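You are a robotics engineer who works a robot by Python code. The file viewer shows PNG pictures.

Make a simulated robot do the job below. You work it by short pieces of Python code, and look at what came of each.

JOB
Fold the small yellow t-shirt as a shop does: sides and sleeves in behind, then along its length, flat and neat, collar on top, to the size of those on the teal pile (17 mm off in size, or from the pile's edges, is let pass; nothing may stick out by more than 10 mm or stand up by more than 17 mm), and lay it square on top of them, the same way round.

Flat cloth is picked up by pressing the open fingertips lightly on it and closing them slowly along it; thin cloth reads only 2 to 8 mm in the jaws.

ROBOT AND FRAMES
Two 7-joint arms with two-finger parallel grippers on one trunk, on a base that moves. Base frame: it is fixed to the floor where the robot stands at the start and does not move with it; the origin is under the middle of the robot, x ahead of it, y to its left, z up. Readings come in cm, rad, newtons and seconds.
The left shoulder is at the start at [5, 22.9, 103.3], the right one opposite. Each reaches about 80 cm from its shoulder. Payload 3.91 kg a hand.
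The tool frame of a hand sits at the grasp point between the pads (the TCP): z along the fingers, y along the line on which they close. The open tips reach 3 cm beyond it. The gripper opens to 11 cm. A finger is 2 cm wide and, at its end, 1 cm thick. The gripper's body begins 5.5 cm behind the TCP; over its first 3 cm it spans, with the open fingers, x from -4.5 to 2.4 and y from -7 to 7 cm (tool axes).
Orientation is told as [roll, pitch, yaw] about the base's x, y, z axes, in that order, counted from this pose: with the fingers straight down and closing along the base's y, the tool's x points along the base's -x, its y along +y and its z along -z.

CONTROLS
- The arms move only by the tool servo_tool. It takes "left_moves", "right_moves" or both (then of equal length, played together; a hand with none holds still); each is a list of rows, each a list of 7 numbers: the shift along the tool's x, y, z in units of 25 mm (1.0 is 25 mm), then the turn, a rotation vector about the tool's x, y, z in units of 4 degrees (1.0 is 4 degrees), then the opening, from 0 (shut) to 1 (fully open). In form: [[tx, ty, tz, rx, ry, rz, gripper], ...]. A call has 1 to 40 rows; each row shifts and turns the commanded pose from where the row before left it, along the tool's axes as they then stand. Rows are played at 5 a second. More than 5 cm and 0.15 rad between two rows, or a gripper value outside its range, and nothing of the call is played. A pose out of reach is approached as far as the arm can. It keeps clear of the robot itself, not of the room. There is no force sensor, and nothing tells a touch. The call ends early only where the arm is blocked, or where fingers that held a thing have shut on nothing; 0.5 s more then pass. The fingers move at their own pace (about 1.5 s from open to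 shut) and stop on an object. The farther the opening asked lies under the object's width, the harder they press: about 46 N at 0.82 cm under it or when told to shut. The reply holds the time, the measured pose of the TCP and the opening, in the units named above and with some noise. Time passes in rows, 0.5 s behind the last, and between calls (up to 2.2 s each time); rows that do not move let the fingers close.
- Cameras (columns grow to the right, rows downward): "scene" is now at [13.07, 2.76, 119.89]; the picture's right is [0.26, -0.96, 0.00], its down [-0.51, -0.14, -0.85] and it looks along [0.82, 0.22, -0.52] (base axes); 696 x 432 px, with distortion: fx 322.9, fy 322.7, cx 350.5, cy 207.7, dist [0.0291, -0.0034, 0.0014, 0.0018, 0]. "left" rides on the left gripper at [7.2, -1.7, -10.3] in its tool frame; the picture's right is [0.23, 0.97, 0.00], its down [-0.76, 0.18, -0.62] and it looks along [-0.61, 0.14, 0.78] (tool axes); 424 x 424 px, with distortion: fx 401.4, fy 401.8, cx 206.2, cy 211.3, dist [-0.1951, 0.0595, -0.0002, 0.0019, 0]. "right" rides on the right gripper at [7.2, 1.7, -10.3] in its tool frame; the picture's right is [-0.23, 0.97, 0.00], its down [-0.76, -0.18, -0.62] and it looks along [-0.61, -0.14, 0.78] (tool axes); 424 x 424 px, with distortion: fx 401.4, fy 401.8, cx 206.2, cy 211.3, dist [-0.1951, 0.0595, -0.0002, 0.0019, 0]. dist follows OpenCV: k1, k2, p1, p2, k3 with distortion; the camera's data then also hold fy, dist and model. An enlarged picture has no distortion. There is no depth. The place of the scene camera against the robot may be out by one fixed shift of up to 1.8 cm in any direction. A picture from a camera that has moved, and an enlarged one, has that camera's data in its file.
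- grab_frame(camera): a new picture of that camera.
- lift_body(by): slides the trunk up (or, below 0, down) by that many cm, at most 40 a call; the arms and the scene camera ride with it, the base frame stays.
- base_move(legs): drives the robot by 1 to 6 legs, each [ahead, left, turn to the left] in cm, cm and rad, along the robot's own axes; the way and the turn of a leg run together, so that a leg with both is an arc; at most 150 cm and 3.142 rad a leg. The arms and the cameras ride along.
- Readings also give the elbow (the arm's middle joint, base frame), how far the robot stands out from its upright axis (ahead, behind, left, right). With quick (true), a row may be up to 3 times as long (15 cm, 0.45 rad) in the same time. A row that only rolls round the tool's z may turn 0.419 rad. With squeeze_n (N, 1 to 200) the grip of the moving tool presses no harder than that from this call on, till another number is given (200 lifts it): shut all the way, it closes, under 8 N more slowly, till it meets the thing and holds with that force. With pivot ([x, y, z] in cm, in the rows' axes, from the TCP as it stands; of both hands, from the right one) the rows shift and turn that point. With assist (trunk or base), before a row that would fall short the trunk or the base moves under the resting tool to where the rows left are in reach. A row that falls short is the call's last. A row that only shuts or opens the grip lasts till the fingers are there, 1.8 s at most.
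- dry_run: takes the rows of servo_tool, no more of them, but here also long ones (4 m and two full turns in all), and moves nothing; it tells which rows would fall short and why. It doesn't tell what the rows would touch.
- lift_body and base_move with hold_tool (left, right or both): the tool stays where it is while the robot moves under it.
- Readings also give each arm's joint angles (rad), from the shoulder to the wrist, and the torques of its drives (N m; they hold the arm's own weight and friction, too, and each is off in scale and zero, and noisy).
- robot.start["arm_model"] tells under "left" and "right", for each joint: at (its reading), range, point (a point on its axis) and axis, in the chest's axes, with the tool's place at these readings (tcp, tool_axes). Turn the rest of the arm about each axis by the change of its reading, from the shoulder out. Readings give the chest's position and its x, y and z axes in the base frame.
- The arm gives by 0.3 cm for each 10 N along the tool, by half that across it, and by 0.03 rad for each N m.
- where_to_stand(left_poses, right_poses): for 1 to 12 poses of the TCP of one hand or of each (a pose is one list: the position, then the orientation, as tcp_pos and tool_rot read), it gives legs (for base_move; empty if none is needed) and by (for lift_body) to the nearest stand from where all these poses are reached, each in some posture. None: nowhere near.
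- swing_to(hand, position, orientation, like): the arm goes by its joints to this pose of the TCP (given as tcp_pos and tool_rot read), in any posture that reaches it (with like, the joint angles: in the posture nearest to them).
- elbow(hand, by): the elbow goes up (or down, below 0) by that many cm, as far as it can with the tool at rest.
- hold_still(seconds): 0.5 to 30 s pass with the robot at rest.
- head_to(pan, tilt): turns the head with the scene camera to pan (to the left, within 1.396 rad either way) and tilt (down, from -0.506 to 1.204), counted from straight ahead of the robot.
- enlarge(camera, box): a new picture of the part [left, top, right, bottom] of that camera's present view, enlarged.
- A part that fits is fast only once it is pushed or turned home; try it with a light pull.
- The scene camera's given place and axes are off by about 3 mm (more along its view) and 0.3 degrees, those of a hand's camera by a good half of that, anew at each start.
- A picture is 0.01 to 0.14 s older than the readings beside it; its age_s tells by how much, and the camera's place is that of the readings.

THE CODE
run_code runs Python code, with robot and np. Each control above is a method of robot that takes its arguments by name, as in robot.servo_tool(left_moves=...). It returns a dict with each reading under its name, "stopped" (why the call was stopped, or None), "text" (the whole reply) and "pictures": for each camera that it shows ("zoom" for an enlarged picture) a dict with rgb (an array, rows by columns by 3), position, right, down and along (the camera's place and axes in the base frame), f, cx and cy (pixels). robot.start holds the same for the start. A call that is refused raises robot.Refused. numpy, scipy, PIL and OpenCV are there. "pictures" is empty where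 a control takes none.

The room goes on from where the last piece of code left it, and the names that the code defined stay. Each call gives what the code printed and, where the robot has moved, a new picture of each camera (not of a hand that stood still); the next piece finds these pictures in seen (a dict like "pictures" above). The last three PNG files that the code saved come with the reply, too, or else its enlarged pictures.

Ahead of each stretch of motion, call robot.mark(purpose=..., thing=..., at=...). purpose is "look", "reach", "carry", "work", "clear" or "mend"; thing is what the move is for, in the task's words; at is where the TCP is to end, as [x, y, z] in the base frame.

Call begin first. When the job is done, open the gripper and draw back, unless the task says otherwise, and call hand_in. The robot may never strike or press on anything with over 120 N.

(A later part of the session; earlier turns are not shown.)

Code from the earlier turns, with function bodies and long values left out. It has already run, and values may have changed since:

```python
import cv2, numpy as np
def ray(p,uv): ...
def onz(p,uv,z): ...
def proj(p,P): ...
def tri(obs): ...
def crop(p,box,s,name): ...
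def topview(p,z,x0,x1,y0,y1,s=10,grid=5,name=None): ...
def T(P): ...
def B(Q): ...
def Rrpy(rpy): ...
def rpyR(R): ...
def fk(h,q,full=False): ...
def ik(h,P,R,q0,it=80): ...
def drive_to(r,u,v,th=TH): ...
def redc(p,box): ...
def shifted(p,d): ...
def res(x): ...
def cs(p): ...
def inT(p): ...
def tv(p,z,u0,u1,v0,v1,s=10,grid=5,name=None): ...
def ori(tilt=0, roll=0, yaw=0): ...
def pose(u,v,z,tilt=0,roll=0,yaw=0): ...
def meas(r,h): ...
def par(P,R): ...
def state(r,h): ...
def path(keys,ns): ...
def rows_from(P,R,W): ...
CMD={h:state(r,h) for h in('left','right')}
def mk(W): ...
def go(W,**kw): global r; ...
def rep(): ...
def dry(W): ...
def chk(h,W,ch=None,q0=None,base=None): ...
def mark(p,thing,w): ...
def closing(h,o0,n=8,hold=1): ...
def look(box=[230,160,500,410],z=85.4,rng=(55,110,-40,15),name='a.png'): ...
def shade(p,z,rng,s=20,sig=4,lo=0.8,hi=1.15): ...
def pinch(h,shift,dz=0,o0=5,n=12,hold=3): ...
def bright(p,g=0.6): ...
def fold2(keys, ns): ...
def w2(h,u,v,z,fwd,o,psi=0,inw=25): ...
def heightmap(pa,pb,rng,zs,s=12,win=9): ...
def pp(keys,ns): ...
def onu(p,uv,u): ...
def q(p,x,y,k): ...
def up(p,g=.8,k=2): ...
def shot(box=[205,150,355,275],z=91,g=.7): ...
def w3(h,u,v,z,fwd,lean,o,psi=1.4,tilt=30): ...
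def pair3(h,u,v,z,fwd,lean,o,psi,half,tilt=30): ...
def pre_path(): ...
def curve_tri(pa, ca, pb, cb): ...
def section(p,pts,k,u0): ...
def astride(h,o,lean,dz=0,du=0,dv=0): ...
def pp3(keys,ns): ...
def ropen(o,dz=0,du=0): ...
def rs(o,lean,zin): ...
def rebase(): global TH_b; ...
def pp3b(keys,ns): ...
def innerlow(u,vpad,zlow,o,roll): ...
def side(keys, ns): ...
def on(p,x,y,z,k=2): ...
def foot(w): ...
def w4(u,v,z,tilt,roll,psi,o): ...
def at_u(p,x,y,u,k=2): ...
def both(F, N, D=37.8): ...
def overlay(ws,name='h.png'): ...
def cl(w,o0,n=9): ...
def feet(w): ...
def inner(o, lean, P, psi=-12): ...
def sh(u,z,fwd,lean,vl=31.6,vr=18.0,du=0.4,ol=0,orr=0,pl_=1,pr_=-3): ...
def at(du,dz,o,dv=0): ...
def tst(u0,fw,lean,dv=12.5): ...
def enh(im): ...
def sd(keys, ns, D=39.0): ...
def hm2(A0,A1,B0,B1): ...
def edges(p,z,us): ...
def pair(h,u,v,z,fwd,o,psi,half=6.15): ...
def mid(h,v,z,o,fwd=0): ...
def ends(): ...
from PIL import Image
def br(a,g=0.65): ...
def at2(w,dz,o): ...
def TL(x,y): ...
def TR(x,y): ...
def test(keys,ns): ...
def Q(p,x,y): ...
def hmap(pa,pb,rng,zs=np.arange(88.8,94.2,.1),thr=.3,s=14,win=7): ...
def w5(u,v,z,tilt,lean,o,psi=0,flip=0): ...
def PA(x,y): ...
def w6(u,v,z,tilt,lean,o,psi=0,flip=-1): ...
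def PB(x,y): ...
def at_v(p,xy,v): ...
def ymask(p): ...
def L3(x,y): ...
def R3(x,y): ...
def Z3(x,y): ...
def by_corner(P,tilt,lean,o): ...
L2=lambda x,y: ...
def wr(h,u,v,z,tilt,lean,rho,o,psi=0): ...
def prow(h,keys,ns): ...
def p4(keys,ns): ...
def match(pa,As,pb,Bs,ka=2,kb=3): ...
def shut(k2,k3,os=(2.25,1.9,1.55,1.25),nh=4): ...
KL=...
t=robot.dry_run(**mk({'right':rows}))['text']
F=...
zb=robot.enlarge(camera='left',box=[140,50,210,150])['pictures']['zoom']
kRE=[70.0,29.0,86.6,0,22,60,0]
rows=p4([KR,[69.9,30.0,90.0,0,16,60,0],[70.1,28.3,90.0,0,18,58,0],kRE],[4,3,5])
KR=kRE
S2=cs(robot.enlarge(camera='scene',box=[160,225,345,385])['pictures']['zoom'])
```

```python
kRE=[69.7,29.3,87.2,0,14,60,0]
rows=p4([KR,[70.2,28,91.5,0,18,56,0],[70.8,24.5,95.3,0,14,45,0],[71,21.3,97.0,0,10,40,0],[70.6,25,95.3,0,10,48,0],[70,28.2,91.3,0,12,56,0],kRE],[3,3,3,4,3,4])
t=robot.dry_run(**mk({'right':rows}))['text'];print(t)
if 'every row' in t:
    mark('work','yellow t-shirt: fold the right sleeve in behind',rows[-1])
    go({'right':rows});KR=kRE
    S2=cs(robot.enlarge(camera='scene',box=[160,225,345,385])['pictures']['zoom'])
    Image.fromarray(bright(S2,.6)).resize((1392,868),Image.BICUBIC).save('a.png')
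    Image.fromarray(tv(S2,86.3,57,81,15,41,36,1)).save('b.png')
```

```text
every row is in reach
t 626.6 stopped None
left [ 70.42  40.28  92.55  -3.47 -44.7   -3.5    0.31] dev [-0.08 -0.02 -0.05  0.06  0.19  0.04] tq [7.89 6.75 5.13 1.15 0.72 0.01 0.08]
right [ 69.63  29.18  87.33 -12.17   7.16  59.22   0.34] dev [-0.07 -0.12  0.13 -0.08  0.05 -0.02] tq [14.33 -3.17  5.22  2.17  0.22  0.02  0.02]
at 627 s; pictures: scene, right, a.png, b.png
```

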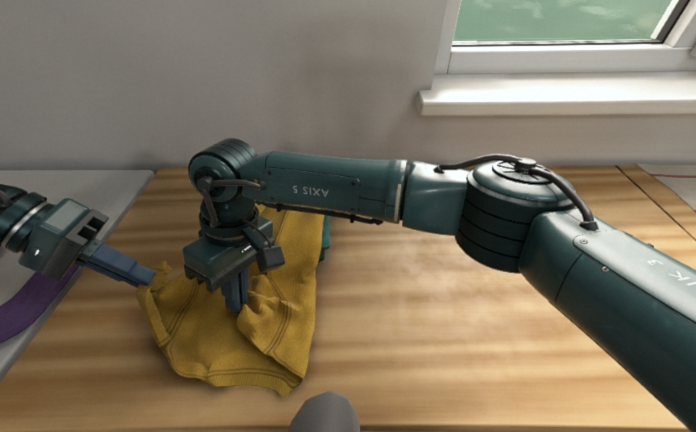

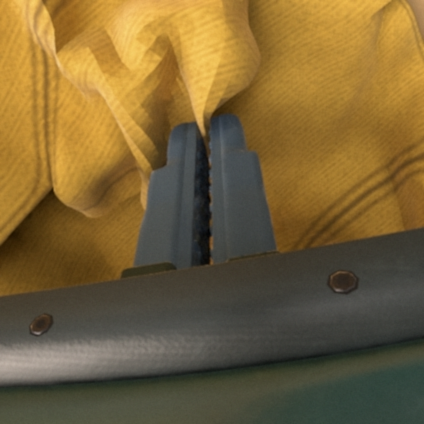

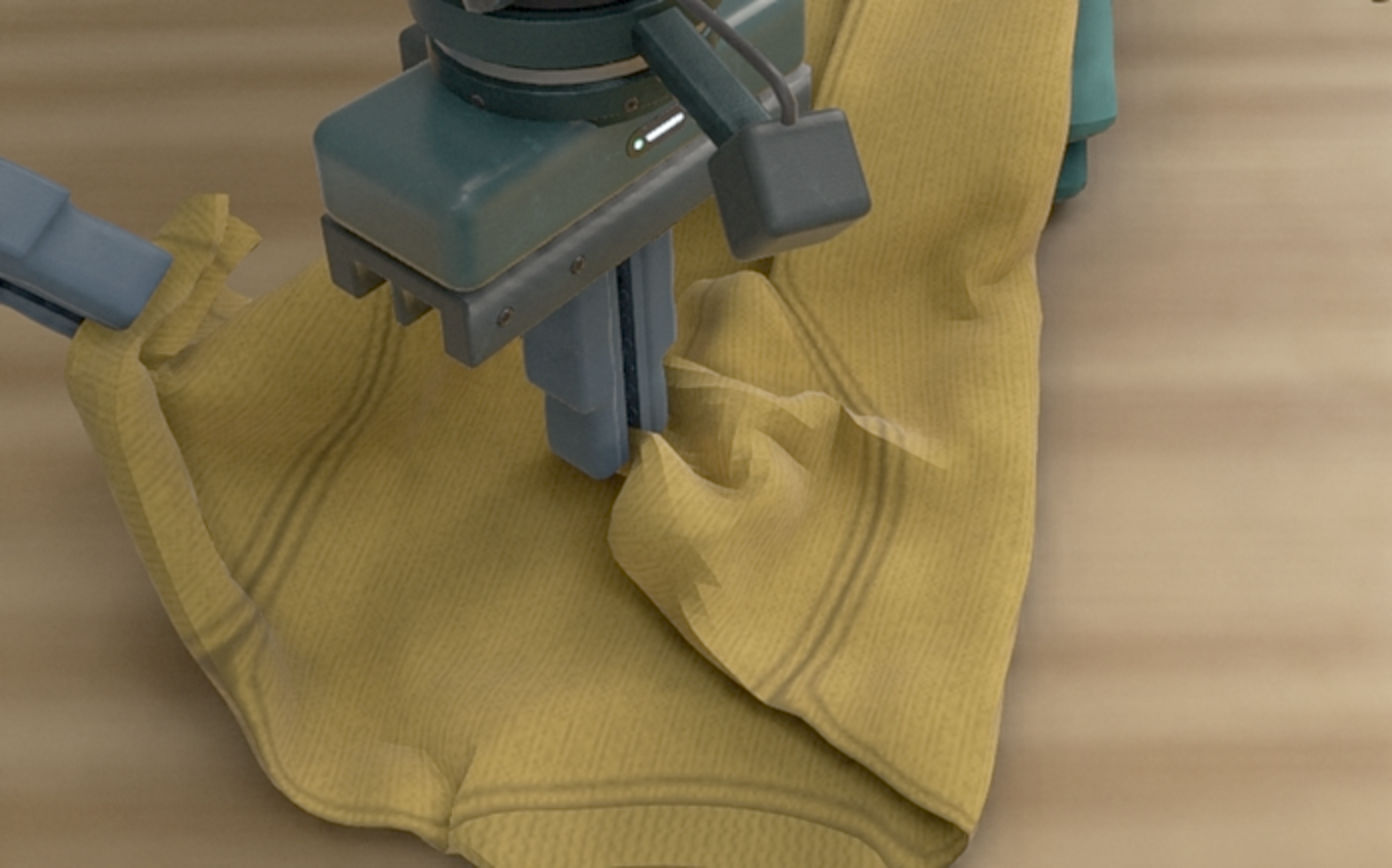

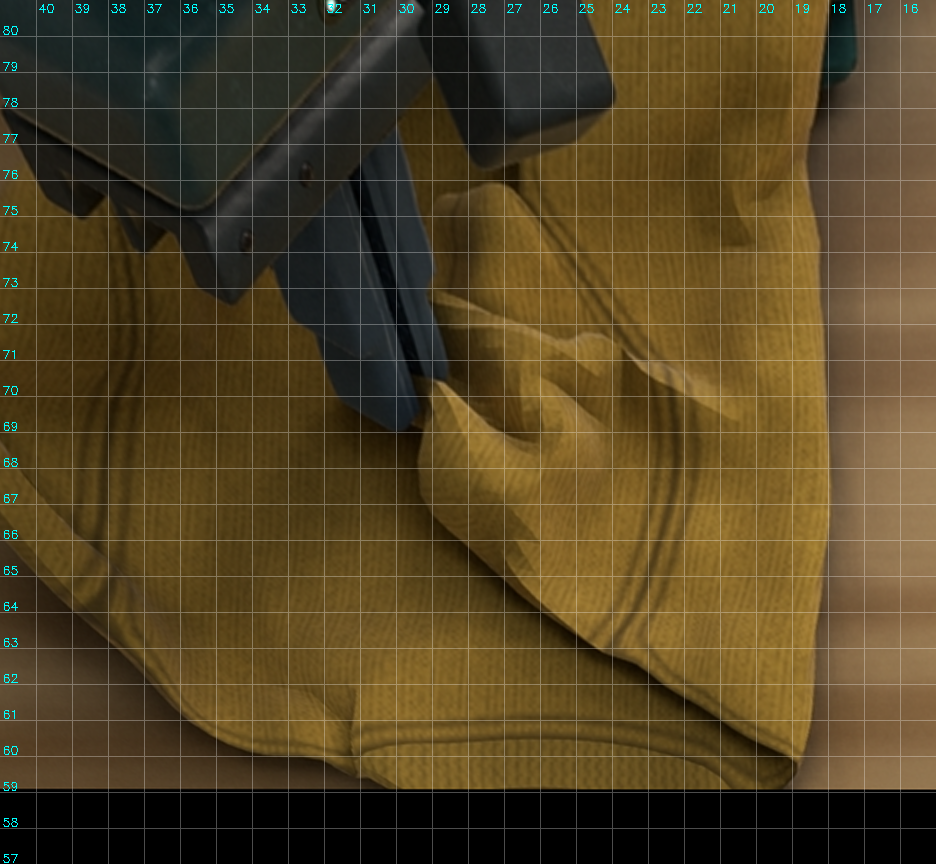

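```python
k1=np.array([69.7,31.4,86.5,0,22,60,0]);k2=np.array([69.0,31.8,86.85,0,22,60,1.9])
a=p4([KR,[69.6,30.6,87.8,0,16,60,0],k1],[3,4])
b=[w4(*np.r_[(k1+(k2-k1)*f)[:6],o]) for f,o in((.3,1.0),(.65,1.5),(1,1.9),(1,1.9))]
kRE=[68.5,27.5,94.5,0,20,45,2.2]
c=p4([k2,[66.9,33.0,86.8,0,22,60,1.9],[66.3,32.8,89.5,0,22,58,2],kRE],[5,3,5])
rows=np.vstack([a,b,c])
t=robot.dry_run(**mk({'right':rows}))['text'];print(t)
if 'every row' in t:
    go({'right':rows});KR=kRE
    S2=cs(robot.enlarge(camera='scene',box=[160,225,345,385])['pictures']['zoom'])
    Image.fromarray(bright(S2,.6)).resize((1392,868),Image.BICUBIC).save('a.png')
    zr=robot.grab_frame(camera='right')['pictures']['right'];Image.fromarray(up(zr,.8,3)[:900]).save('r.png')
    zl=robot.enlarge(camera='left',box=[40,0,240,200])['pictures']['zoom'];Image.fromarray(up(zl,.8,2)).save('l.png')
```

```text
every row is in reach
t 631.9 stopped None
left [ 70.41  40.29  92.55  -3.47 -44.7   -3.5    0.31] dev [-0.09 -0.01 -0.05  0.06  0.19  0.04] tq [8.44 6.55 5.21 1.29 0.69 0.01 0.09]
right [ 68.39  27.43  94.65 -13.94  14.48  43.51   2.18] dev [-0.11 -0.07  0.15  0.05  0.05  0.29] tq [14.74 -2.49  5.91  1.4   0.32 -0.08  0.03]
at 632 s; pictures: scene, right, a.png, r.png, l.png
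```

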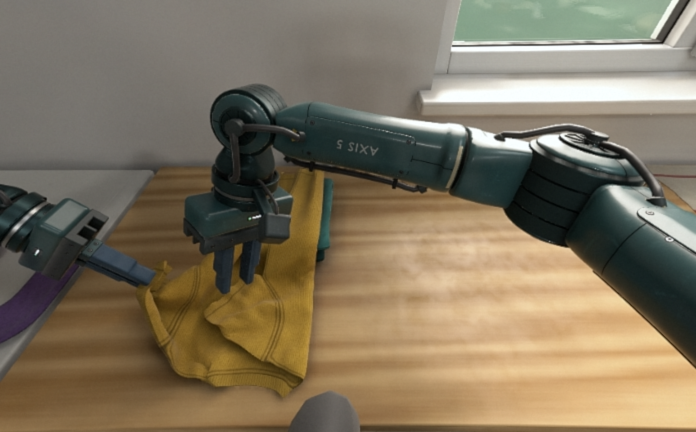

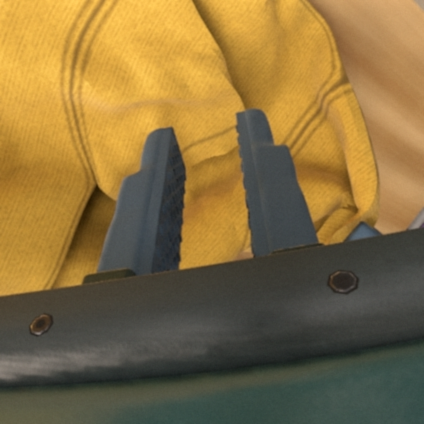

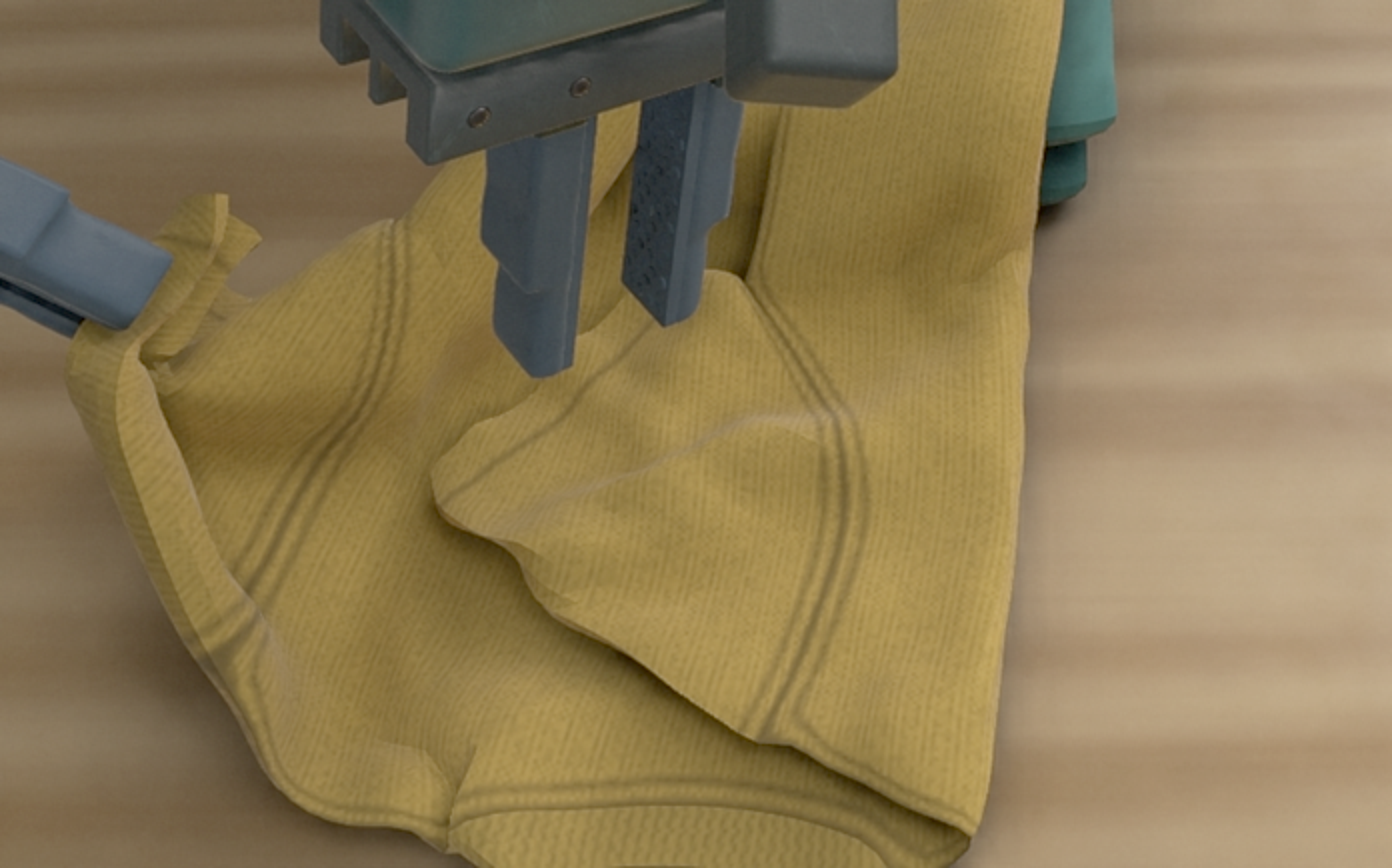

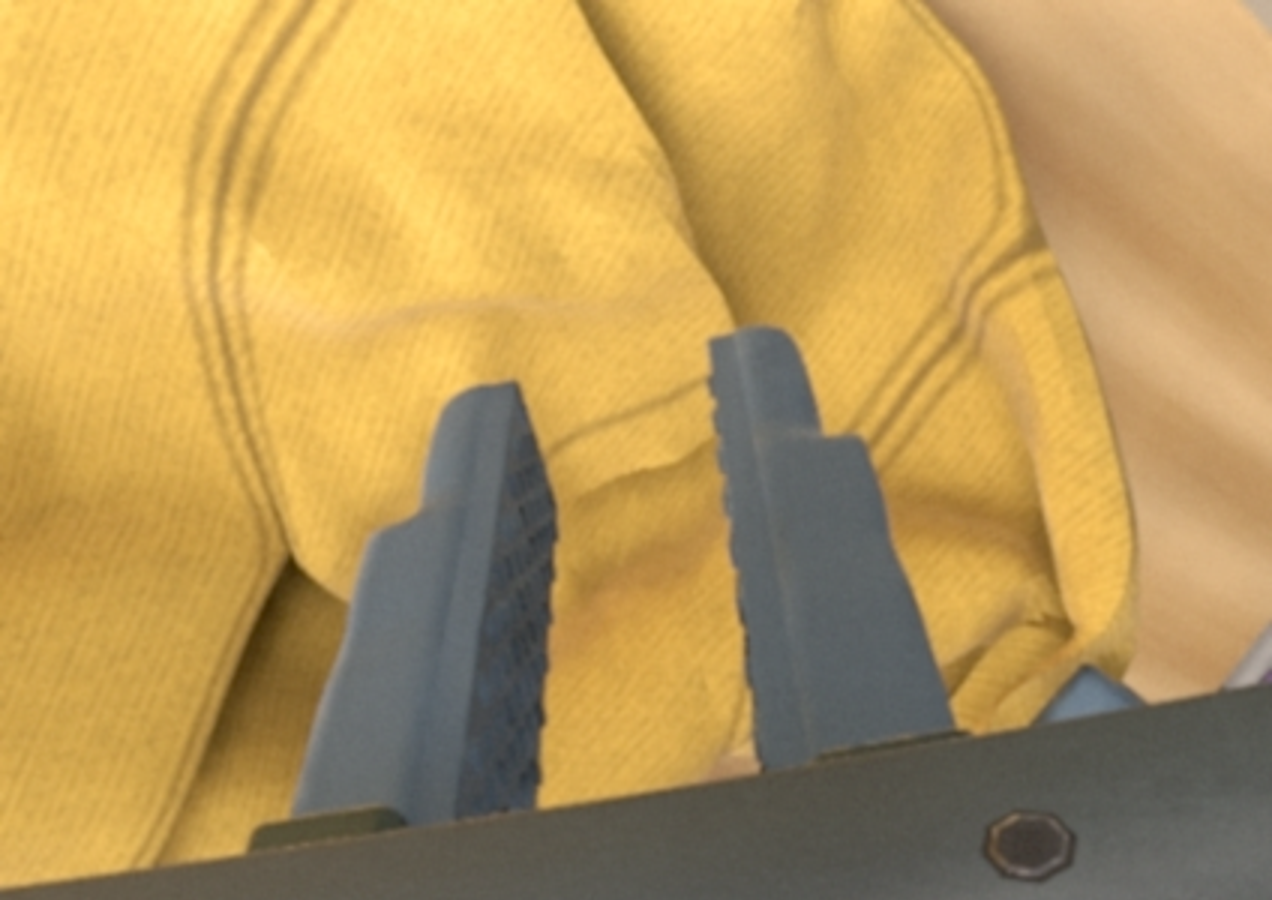

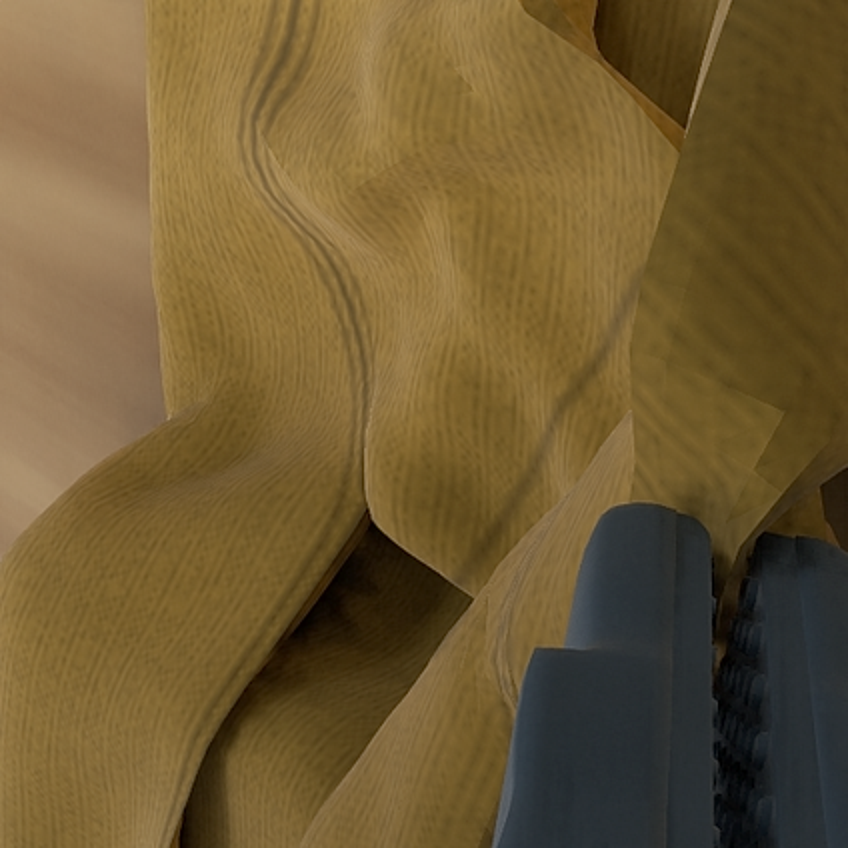

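```python
Image.fromarray(tv(S2,86.3,57,83,15,43,34,1)).save('b.png')
F=[('armpit',[Q(S2,745,277),R3(290,560)]),('ridge',[Q(S2,765,425),R3(340,335)]),('top edge',[Q(S2,545,608),R3(655,150)])]
for n,obs in F:
    X,e=tri(obs);print(n,np.round(T(X),1),np.round(e,1))
S3=cs(robot.enlarge(camera='scene',box=[200,152,380,265])['pictures']['zoom'])
Image.fromarray(bright(S3,.6)).resize((1044,651),Image.BICUBIC).save('a.png')
```

```text
armpit [74.8 26.8 87.5] [2.5 2.5]
ridge [70.8 25.9 86.2] [2.  2.1]
top edge [65.1 30.  86.5] [6.6 6. ]
at 632 s; pictures: b.png, a.png
```

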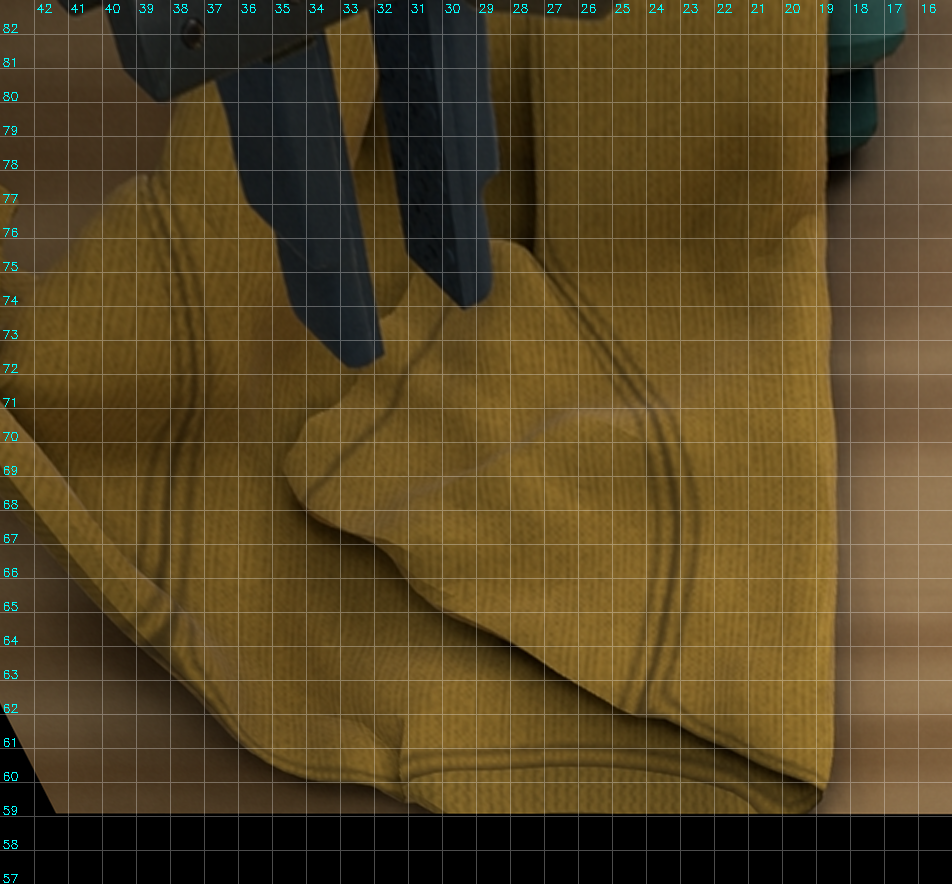

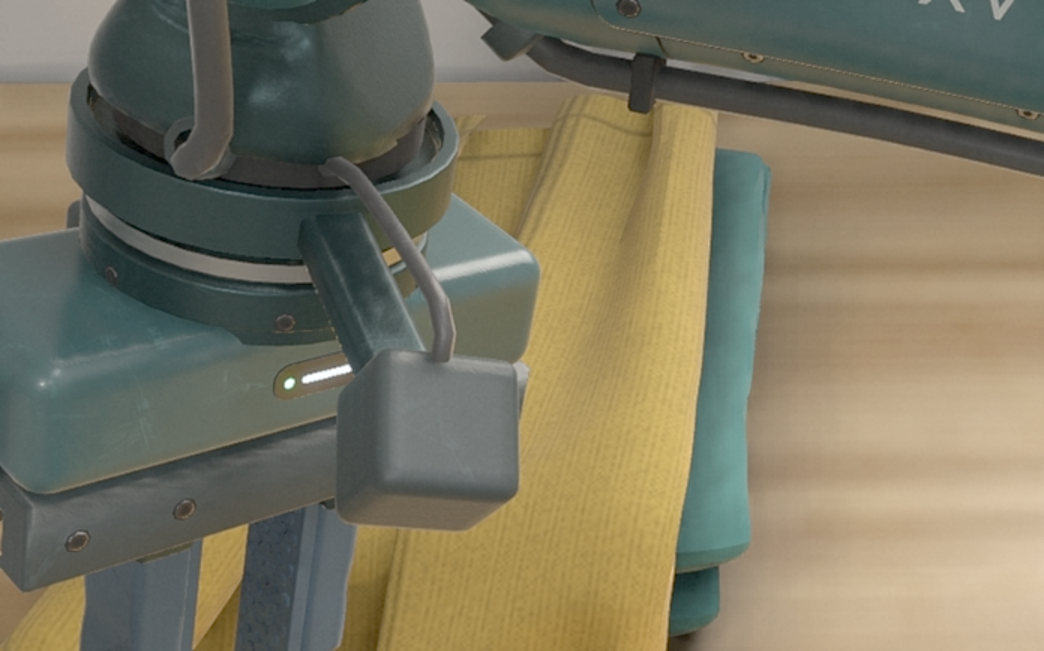

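```python
kRE=[70,10,97.5,0,35,10,2.2]
WR=p4([KR,[69,19,97,0,28,28,2.2],kRE],[4,5])
kLE=[70.1,24.3,88.2,0,-14,-58,0]
bL=p4([KL,[70.6,36,95.8,0,-36,-16,0],[70.5,30,95,0,-24,-35,0],[70.3,26,92,0,-17,-50,0],kLE],[4,4,4,4])
WL=np.vstack([np.tile(CMD['left'],(4,1)),bL]);WR=np.vstack([WR,np.tile(WR[-1],(len(WL)-len(WR),1))])
W={'left':WL,'right':WR}
t=robot.dry_run(**mk(W))['text'];print(t)
if 'every row' in t:
    mark('work','yellow t-shirt: fold the left sleeve in behind',WL[-1])
    go(W);KR=kRE;KL=kLE
    S2=cs(robot.enlarge(camera='scene',box=[160,200,400,405])['pictures']['zoom'])
    Image.fromarray(bright(S2,.6)).resize((1392,868),Image.BICUBIC).save('a.png')
    Image.fromarray(tv(S2,86.5,56,82,14,40,36,1)).save('b.png')
    zl=robot.grab_frame(camera='left')['pictures']['left'];Image.fromarray(up(zl,.8,3)[:900]).save('l.png')
```

```text
every row is in reach
t 636.5 stopped None
left [ 69.94  24.22  88.13 -12.1   -7.5  -56.93   0.31] dev [-0.16 -0.08 -0.07 -0.26  0.02  0.29] tq [12.05  1.    4.92  1.88  0.19 -0.01  0.  ]
right [69.86  9.94 97.63 -5.68 34.84  8.49  2.18] dev [-0.14 -0.06  0.13  0.04  0.25  0.27] tq [12.32  0.51  5.57  1.49  0.23 -0.46  0.07]
at 637 s; pictures: scene, right, left, a.png, b.png, l.png
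```

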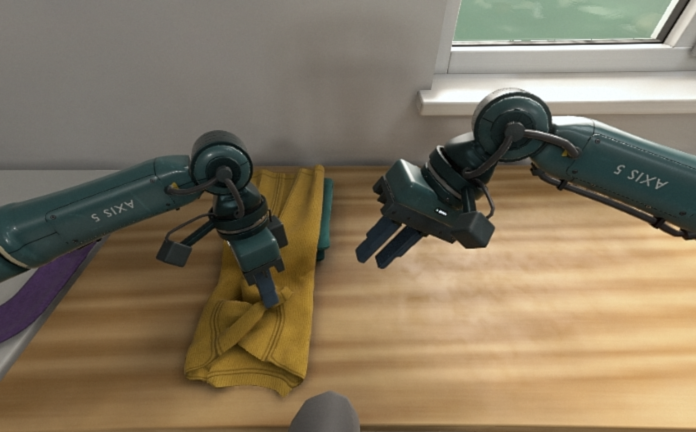

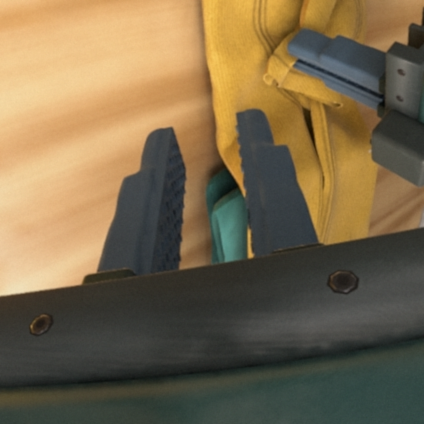

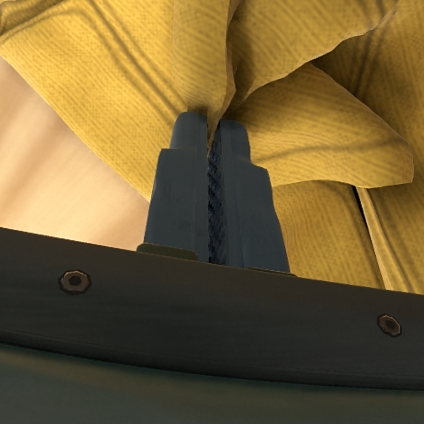

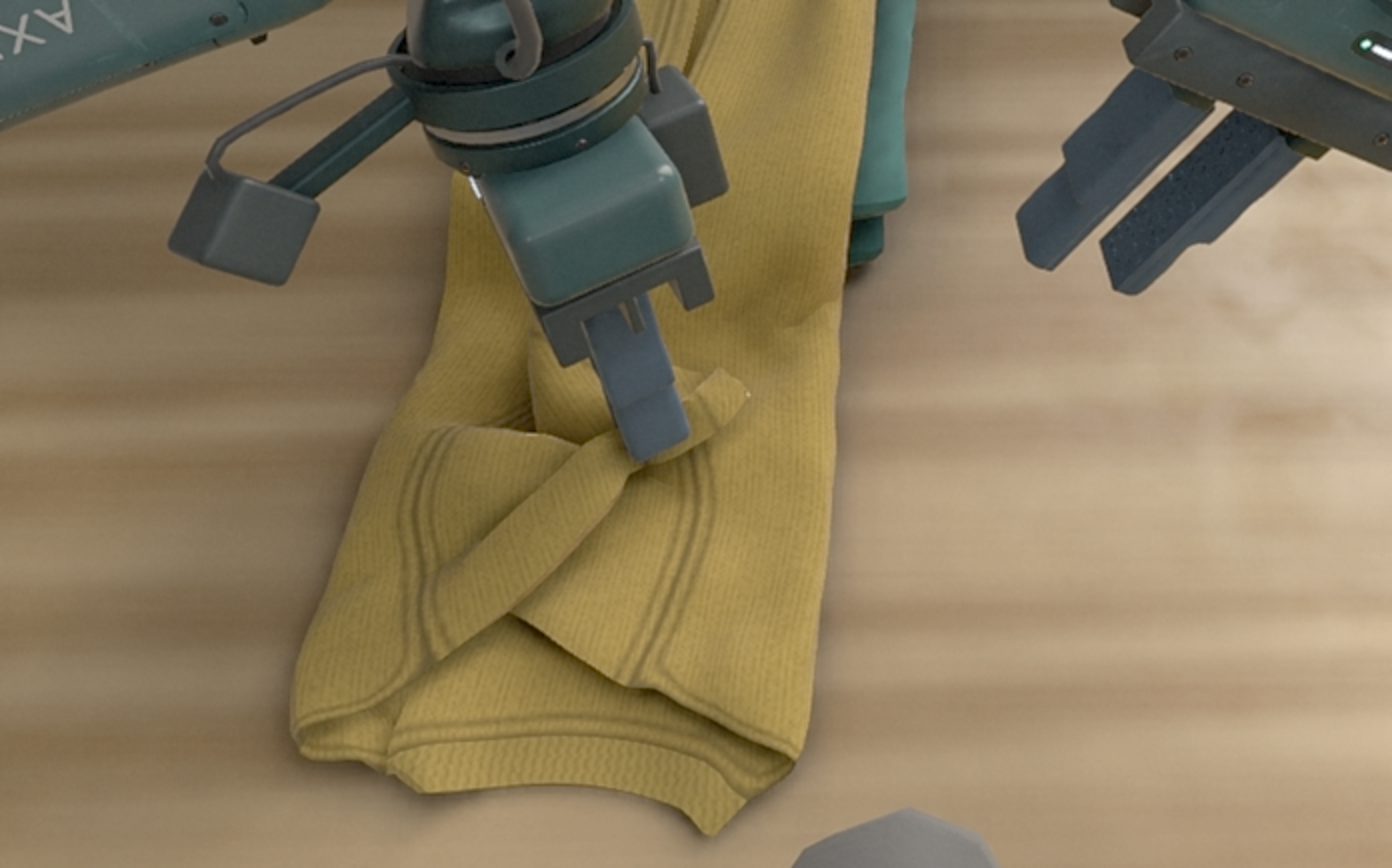

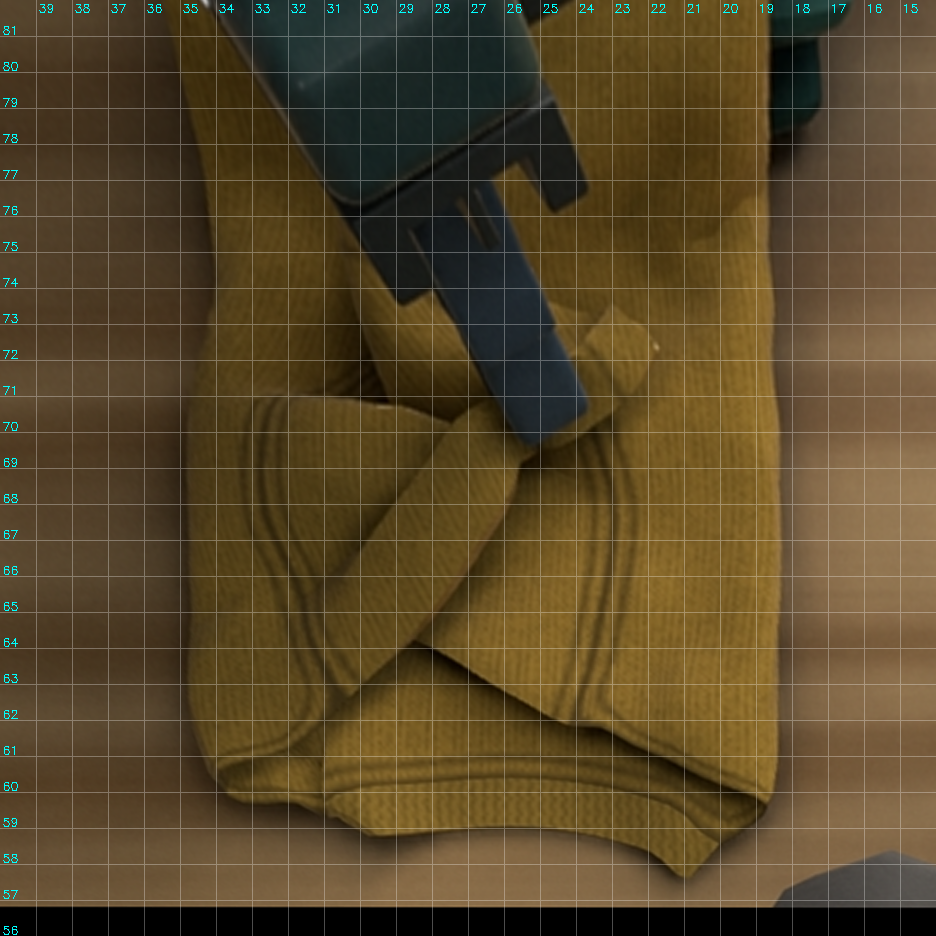

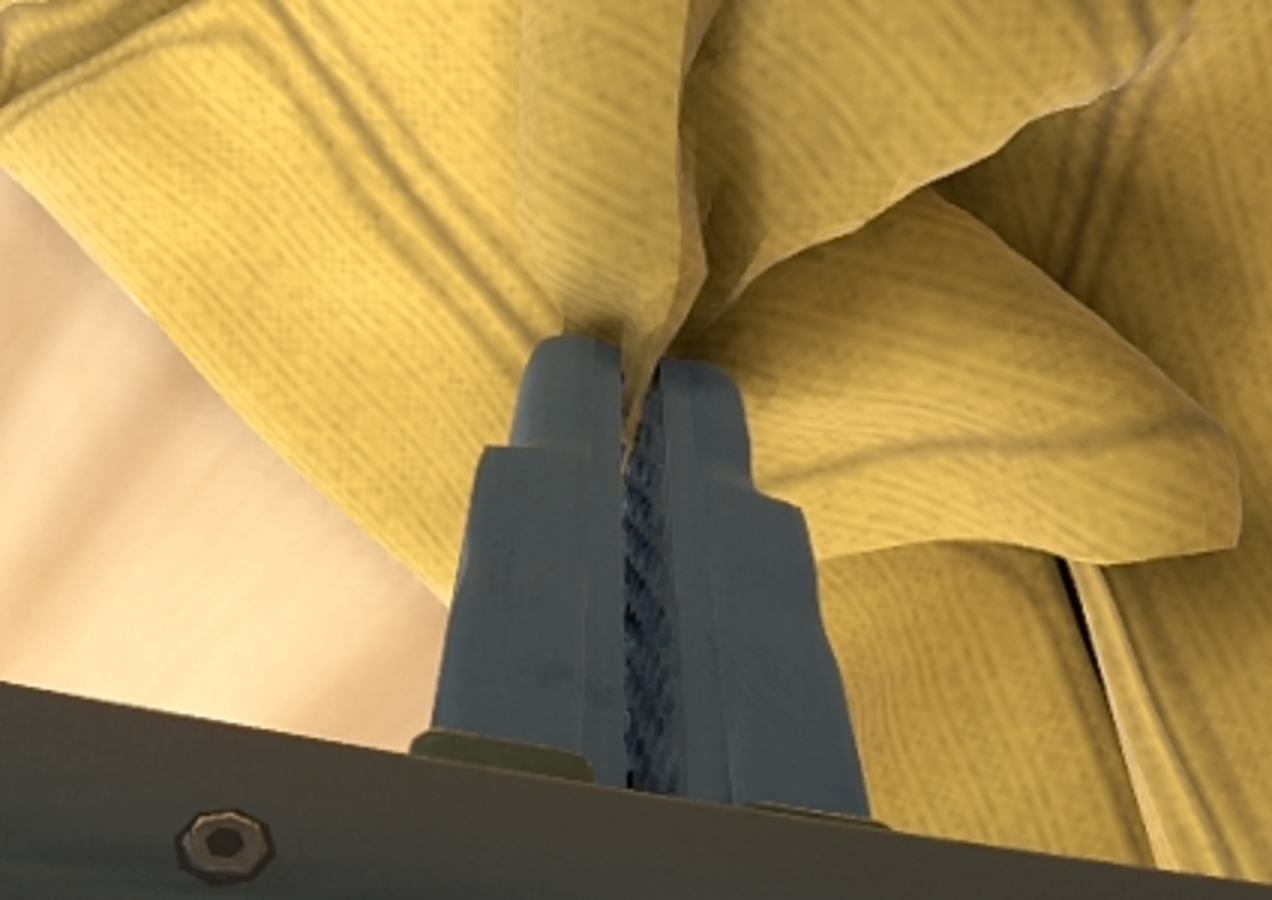

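```python
S3=cs(robot.enlarge(camera='scene',box=[215,155,365,260])['pictures']['zoom'])
Image.fromarray(bright(S3,.6)).resize((1392,868),Image.BICUBIC).save('a.png')
Image.fromarray(tv(S3,90,74,106,12,38,30,2)).save('b.png')
```

```text
at 637 s; pictures: a.png, b.png
```

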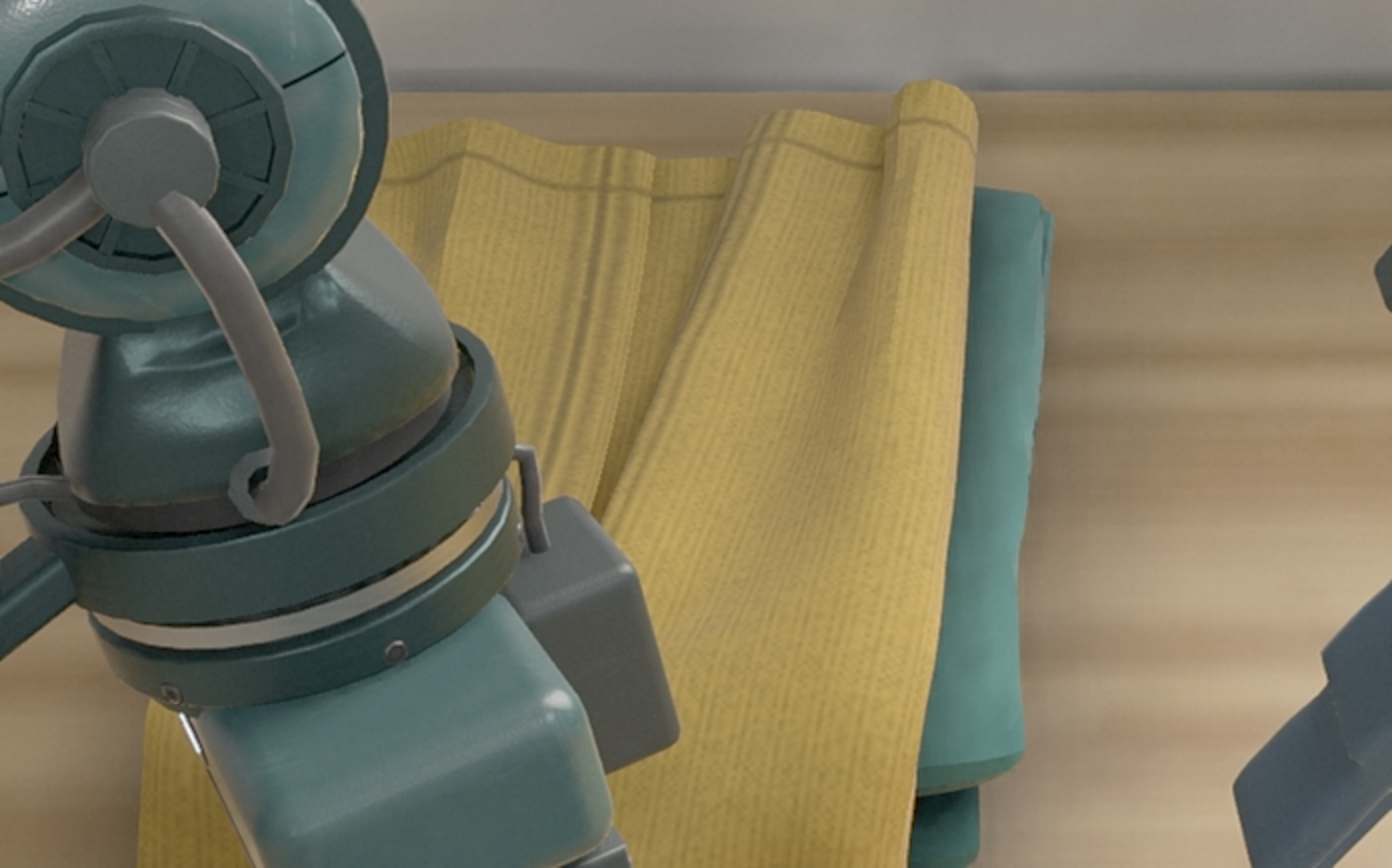

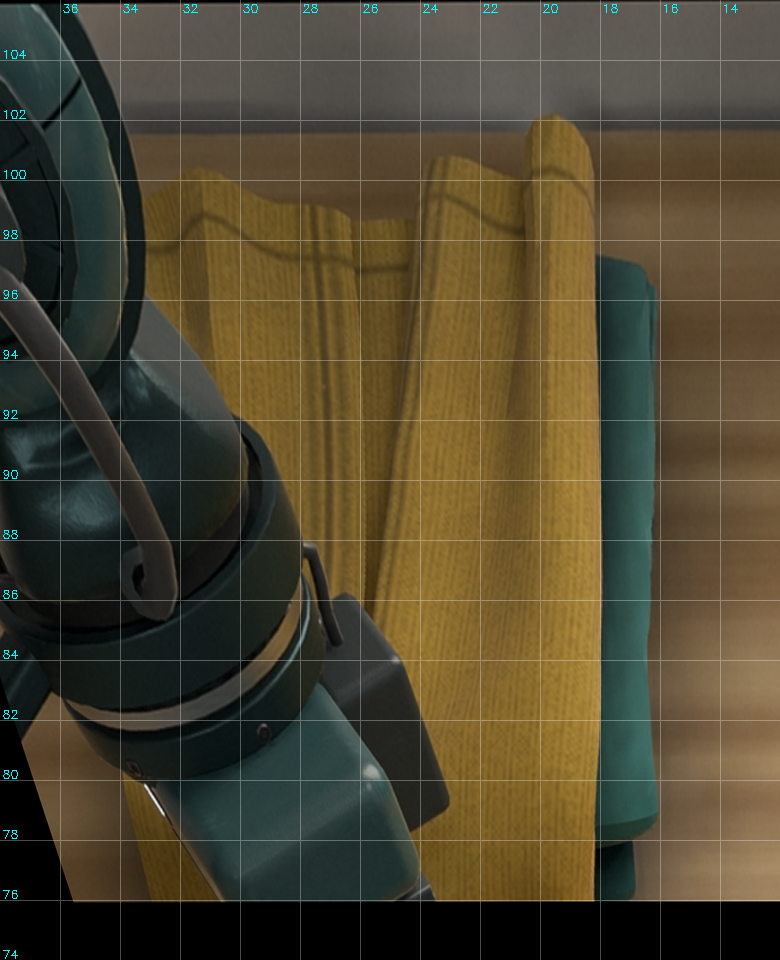

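```python
names=['Z16','Z17','Z18','Z19','Z20','Z21','Z22','Z23','Z24','Z25','Z27','Z29','Z31','Z33','Z35','Z36','Z37','Z38','Z40','K1','M1','M2','M3','N1']
tiles=[]
for n in names:
    im=np.array(Image.fromarray(bright(globals()[n],.7)).resize((348,217),Image.LANCZOS)).copy()
    cv2.putText(im,n,(4,18),0,.7,(255,0,0),2);tiles.append(im)
G=np.vstack([np.hstack(tiles[i:i+4]) for i in range(0,24,4)])
Image.fromarray(G).save('a.png')
```

```text
at 637 s; pictures: a.png
```

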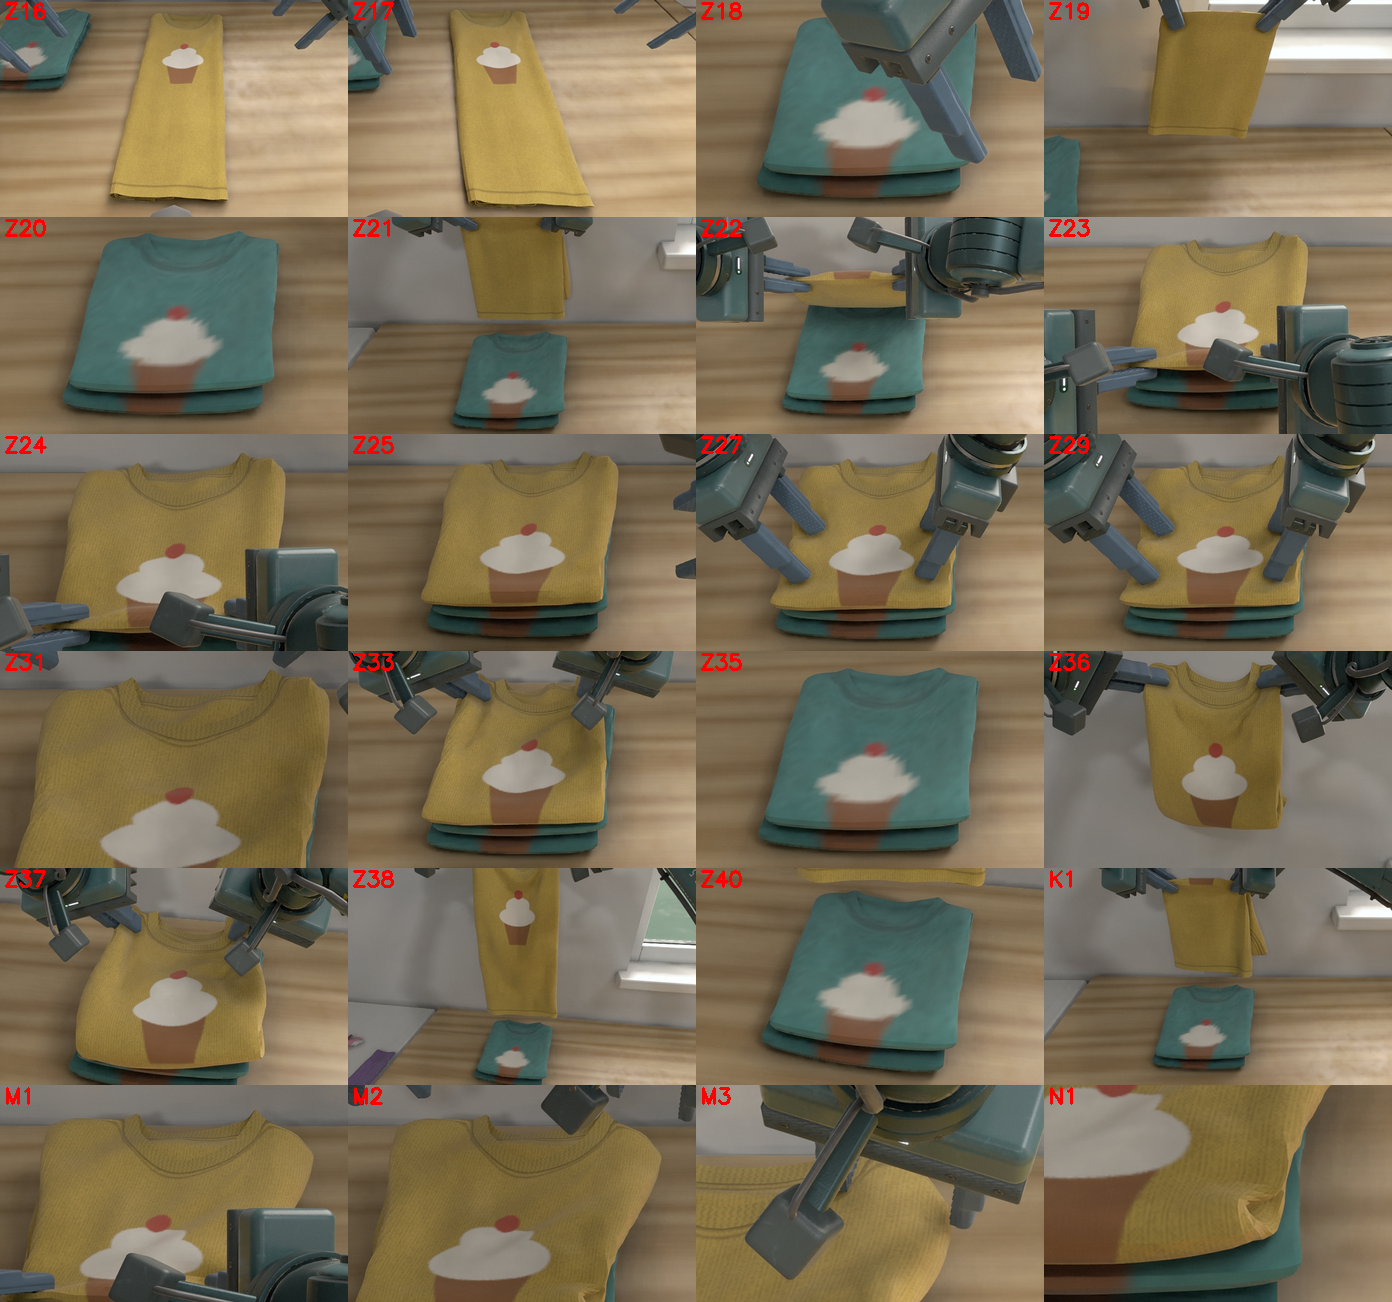

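```python
LEAN=20
def wn(h,u,v,z,fwd,o,psi=0,lean=None): return w2(h,u,v,z,fwd,o,psi,LEAN if lean is None else lean)
def pn(h,u,v,z,fwd,o,psi,half,lean):
    sg=1 if h=='left' else -1;a=np.radians(psi)
    return w2(h,u-sg*half*np.sin(a),v+sg*half*np.cos(a),z,fwd,o,psi,lean)
def pnp(keys,ns):
    A=path(keys,ns);return A,{h:np.array([pn(h,*a) for a in A]) for h in('left','right')}
print(wn('left',61,31,85.3,3,5.8),wn('right',60.5,23,85.3,3,5.8))
hf=4.0
keys=[[63.6,27,85.4,2,0,-3,hf,20],[66,26.8,96,10,0,-2,hf,22],[74,26.3,107,22,0,0,hf,25],[84,25.8,117,36,0,0,hf,25],[94,25.4,126,48,0,0,hf,25],[101,25.4,132.5,55,0,0,hf,25],[101,25.4,128,55,0,0,hf,25],[92,25.4,120,45,0,0,hf,25],[80,25.4,108,30,0,0,hf,25],[84,25.4,105,25,0,0,hf,25],[92,25.4,99,22,0,0,hf,25],[96.5,25.4,92,20,0,0,hf,25]]
A,W=pnp([keys[0]]+keys,[1]+[2]*(len(keys)-1))
for h in W: W[h]=np.vstack([(np.array(CMD[h])+W[h][0])/2+[0,0,8,0,0,0,0],W[h]])
print(robot.dry_run(**mk(W))['text'])
```

```text
[ 61.    31.    85.3    2.82 -20.03  88.97   5.8 ] [ 60.5   23.    85.3    2.82  20.03 -88.97   5.8 ]
every row is in reach
at 637 s; pictures: scene
```

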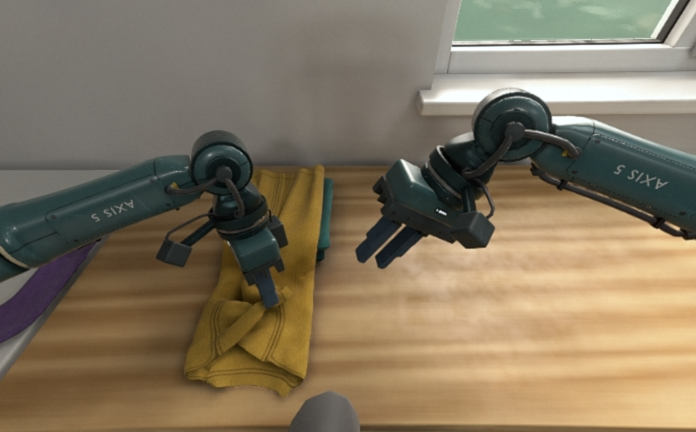

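```python
k0=np.array(KL,float);k1=np.array([70.0,24.1,87.4,0,-12,-58,0]);k2=np.array([69.6,23.85,87.5,0,-12,-58,2.0])
aL=[w4(*((k0+k1)/2)),w4(*k1)]+[w4(*np.r_[(k1+(k2-k1)*f)[:6],o]) for f,o in((.3,1.0),(.65,1.5),(1,2.0),(1,2.0))]
HL=wn('left',61.2,31.3,91.0,3,5.8);HR=wn('right',60.6,20.5,91.5,3,5.8)
WL=np.vstack([aL,path([aL[-1],w4(69.3,24.5,91,0,-12,-45,2.4),[66,28.5,94,0,-14,10,4],[62.5,31,93,2,-18,62,5.4],HL],[3,8,7,5])])
WR=np.vstack([np.tile(CMD['right'],(10,1)),path([CMD['right'],[64,13.5,95.5,2,27,-45,4.6],HR],[10,9])])
W={'left':WL,'right':WR};print(len(WL),len(WR))
for h in W:
    m=np.array(mk({h:W[h]})[h+'_moves']);print(h,np.linalg.norm(m[:,:3],axis=1).max()*2.5,np.linalg.norm(m[:,3:6],axis=1).max()*4)
t=robot.dry_run(**mk(W))['text'];print(t)
```

```text
29 29
left 1.5829979777913814 7.882969185922364
right 1.3445326677865093 7.2395183748240575
every row is in reach
at 637 s; pictures: scene
```

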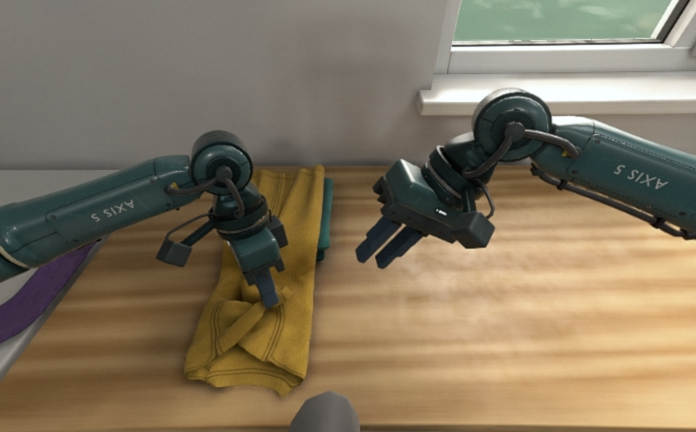

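```python
mark('reach','yellow t-shirt: neck and shoulder ends of the flaps',WL[-1])
go(W)
S2=cs(robot.enlarge(camera='scene',box=[160,270,340,405])['pictures']['zoom'])
Image.fromarray(bright(S2,.6)).resize((1392,868),Image.BICUBIC).save('a.png')
zl=robot.grab_frame(camera='left')['pictures']['left'];zr=robot.grab_frame(camera='right')['pictures']['right']
Image.fromarray(np.hstack([tv(zl,85.8,55,70,15,38,32,1),tv(zr,85.8,55,70,15,38,32,1)])).save('b.png')
Image.fromarray(np.hstack([up(zl,.8,2)[:600],up(zr,.8,2)[:600]])).save('l.png')
```

```text
t 642.7 stopped None
left [ 61.04  31.28  90.99   2.82 -19.94  88.93   5.85] dev [-0.16 -0.02 -0.01  0.    0.09 -0.04] tq [ 5.98  4.85  3.79  1.37  0.18 -0.35  0.01]
right [ 60.49  20.41  91.61   2.96  19.94 -88.99   5.78] dev [-0.11 -0.09  0.11  0.14 -0.09 -0.01] tq [10.88 -1.43  4.96  2.75 -0.23 -0.39  0.01]
at 643 s; pictures: scene, right, left, a.png, b.png, l.png
```

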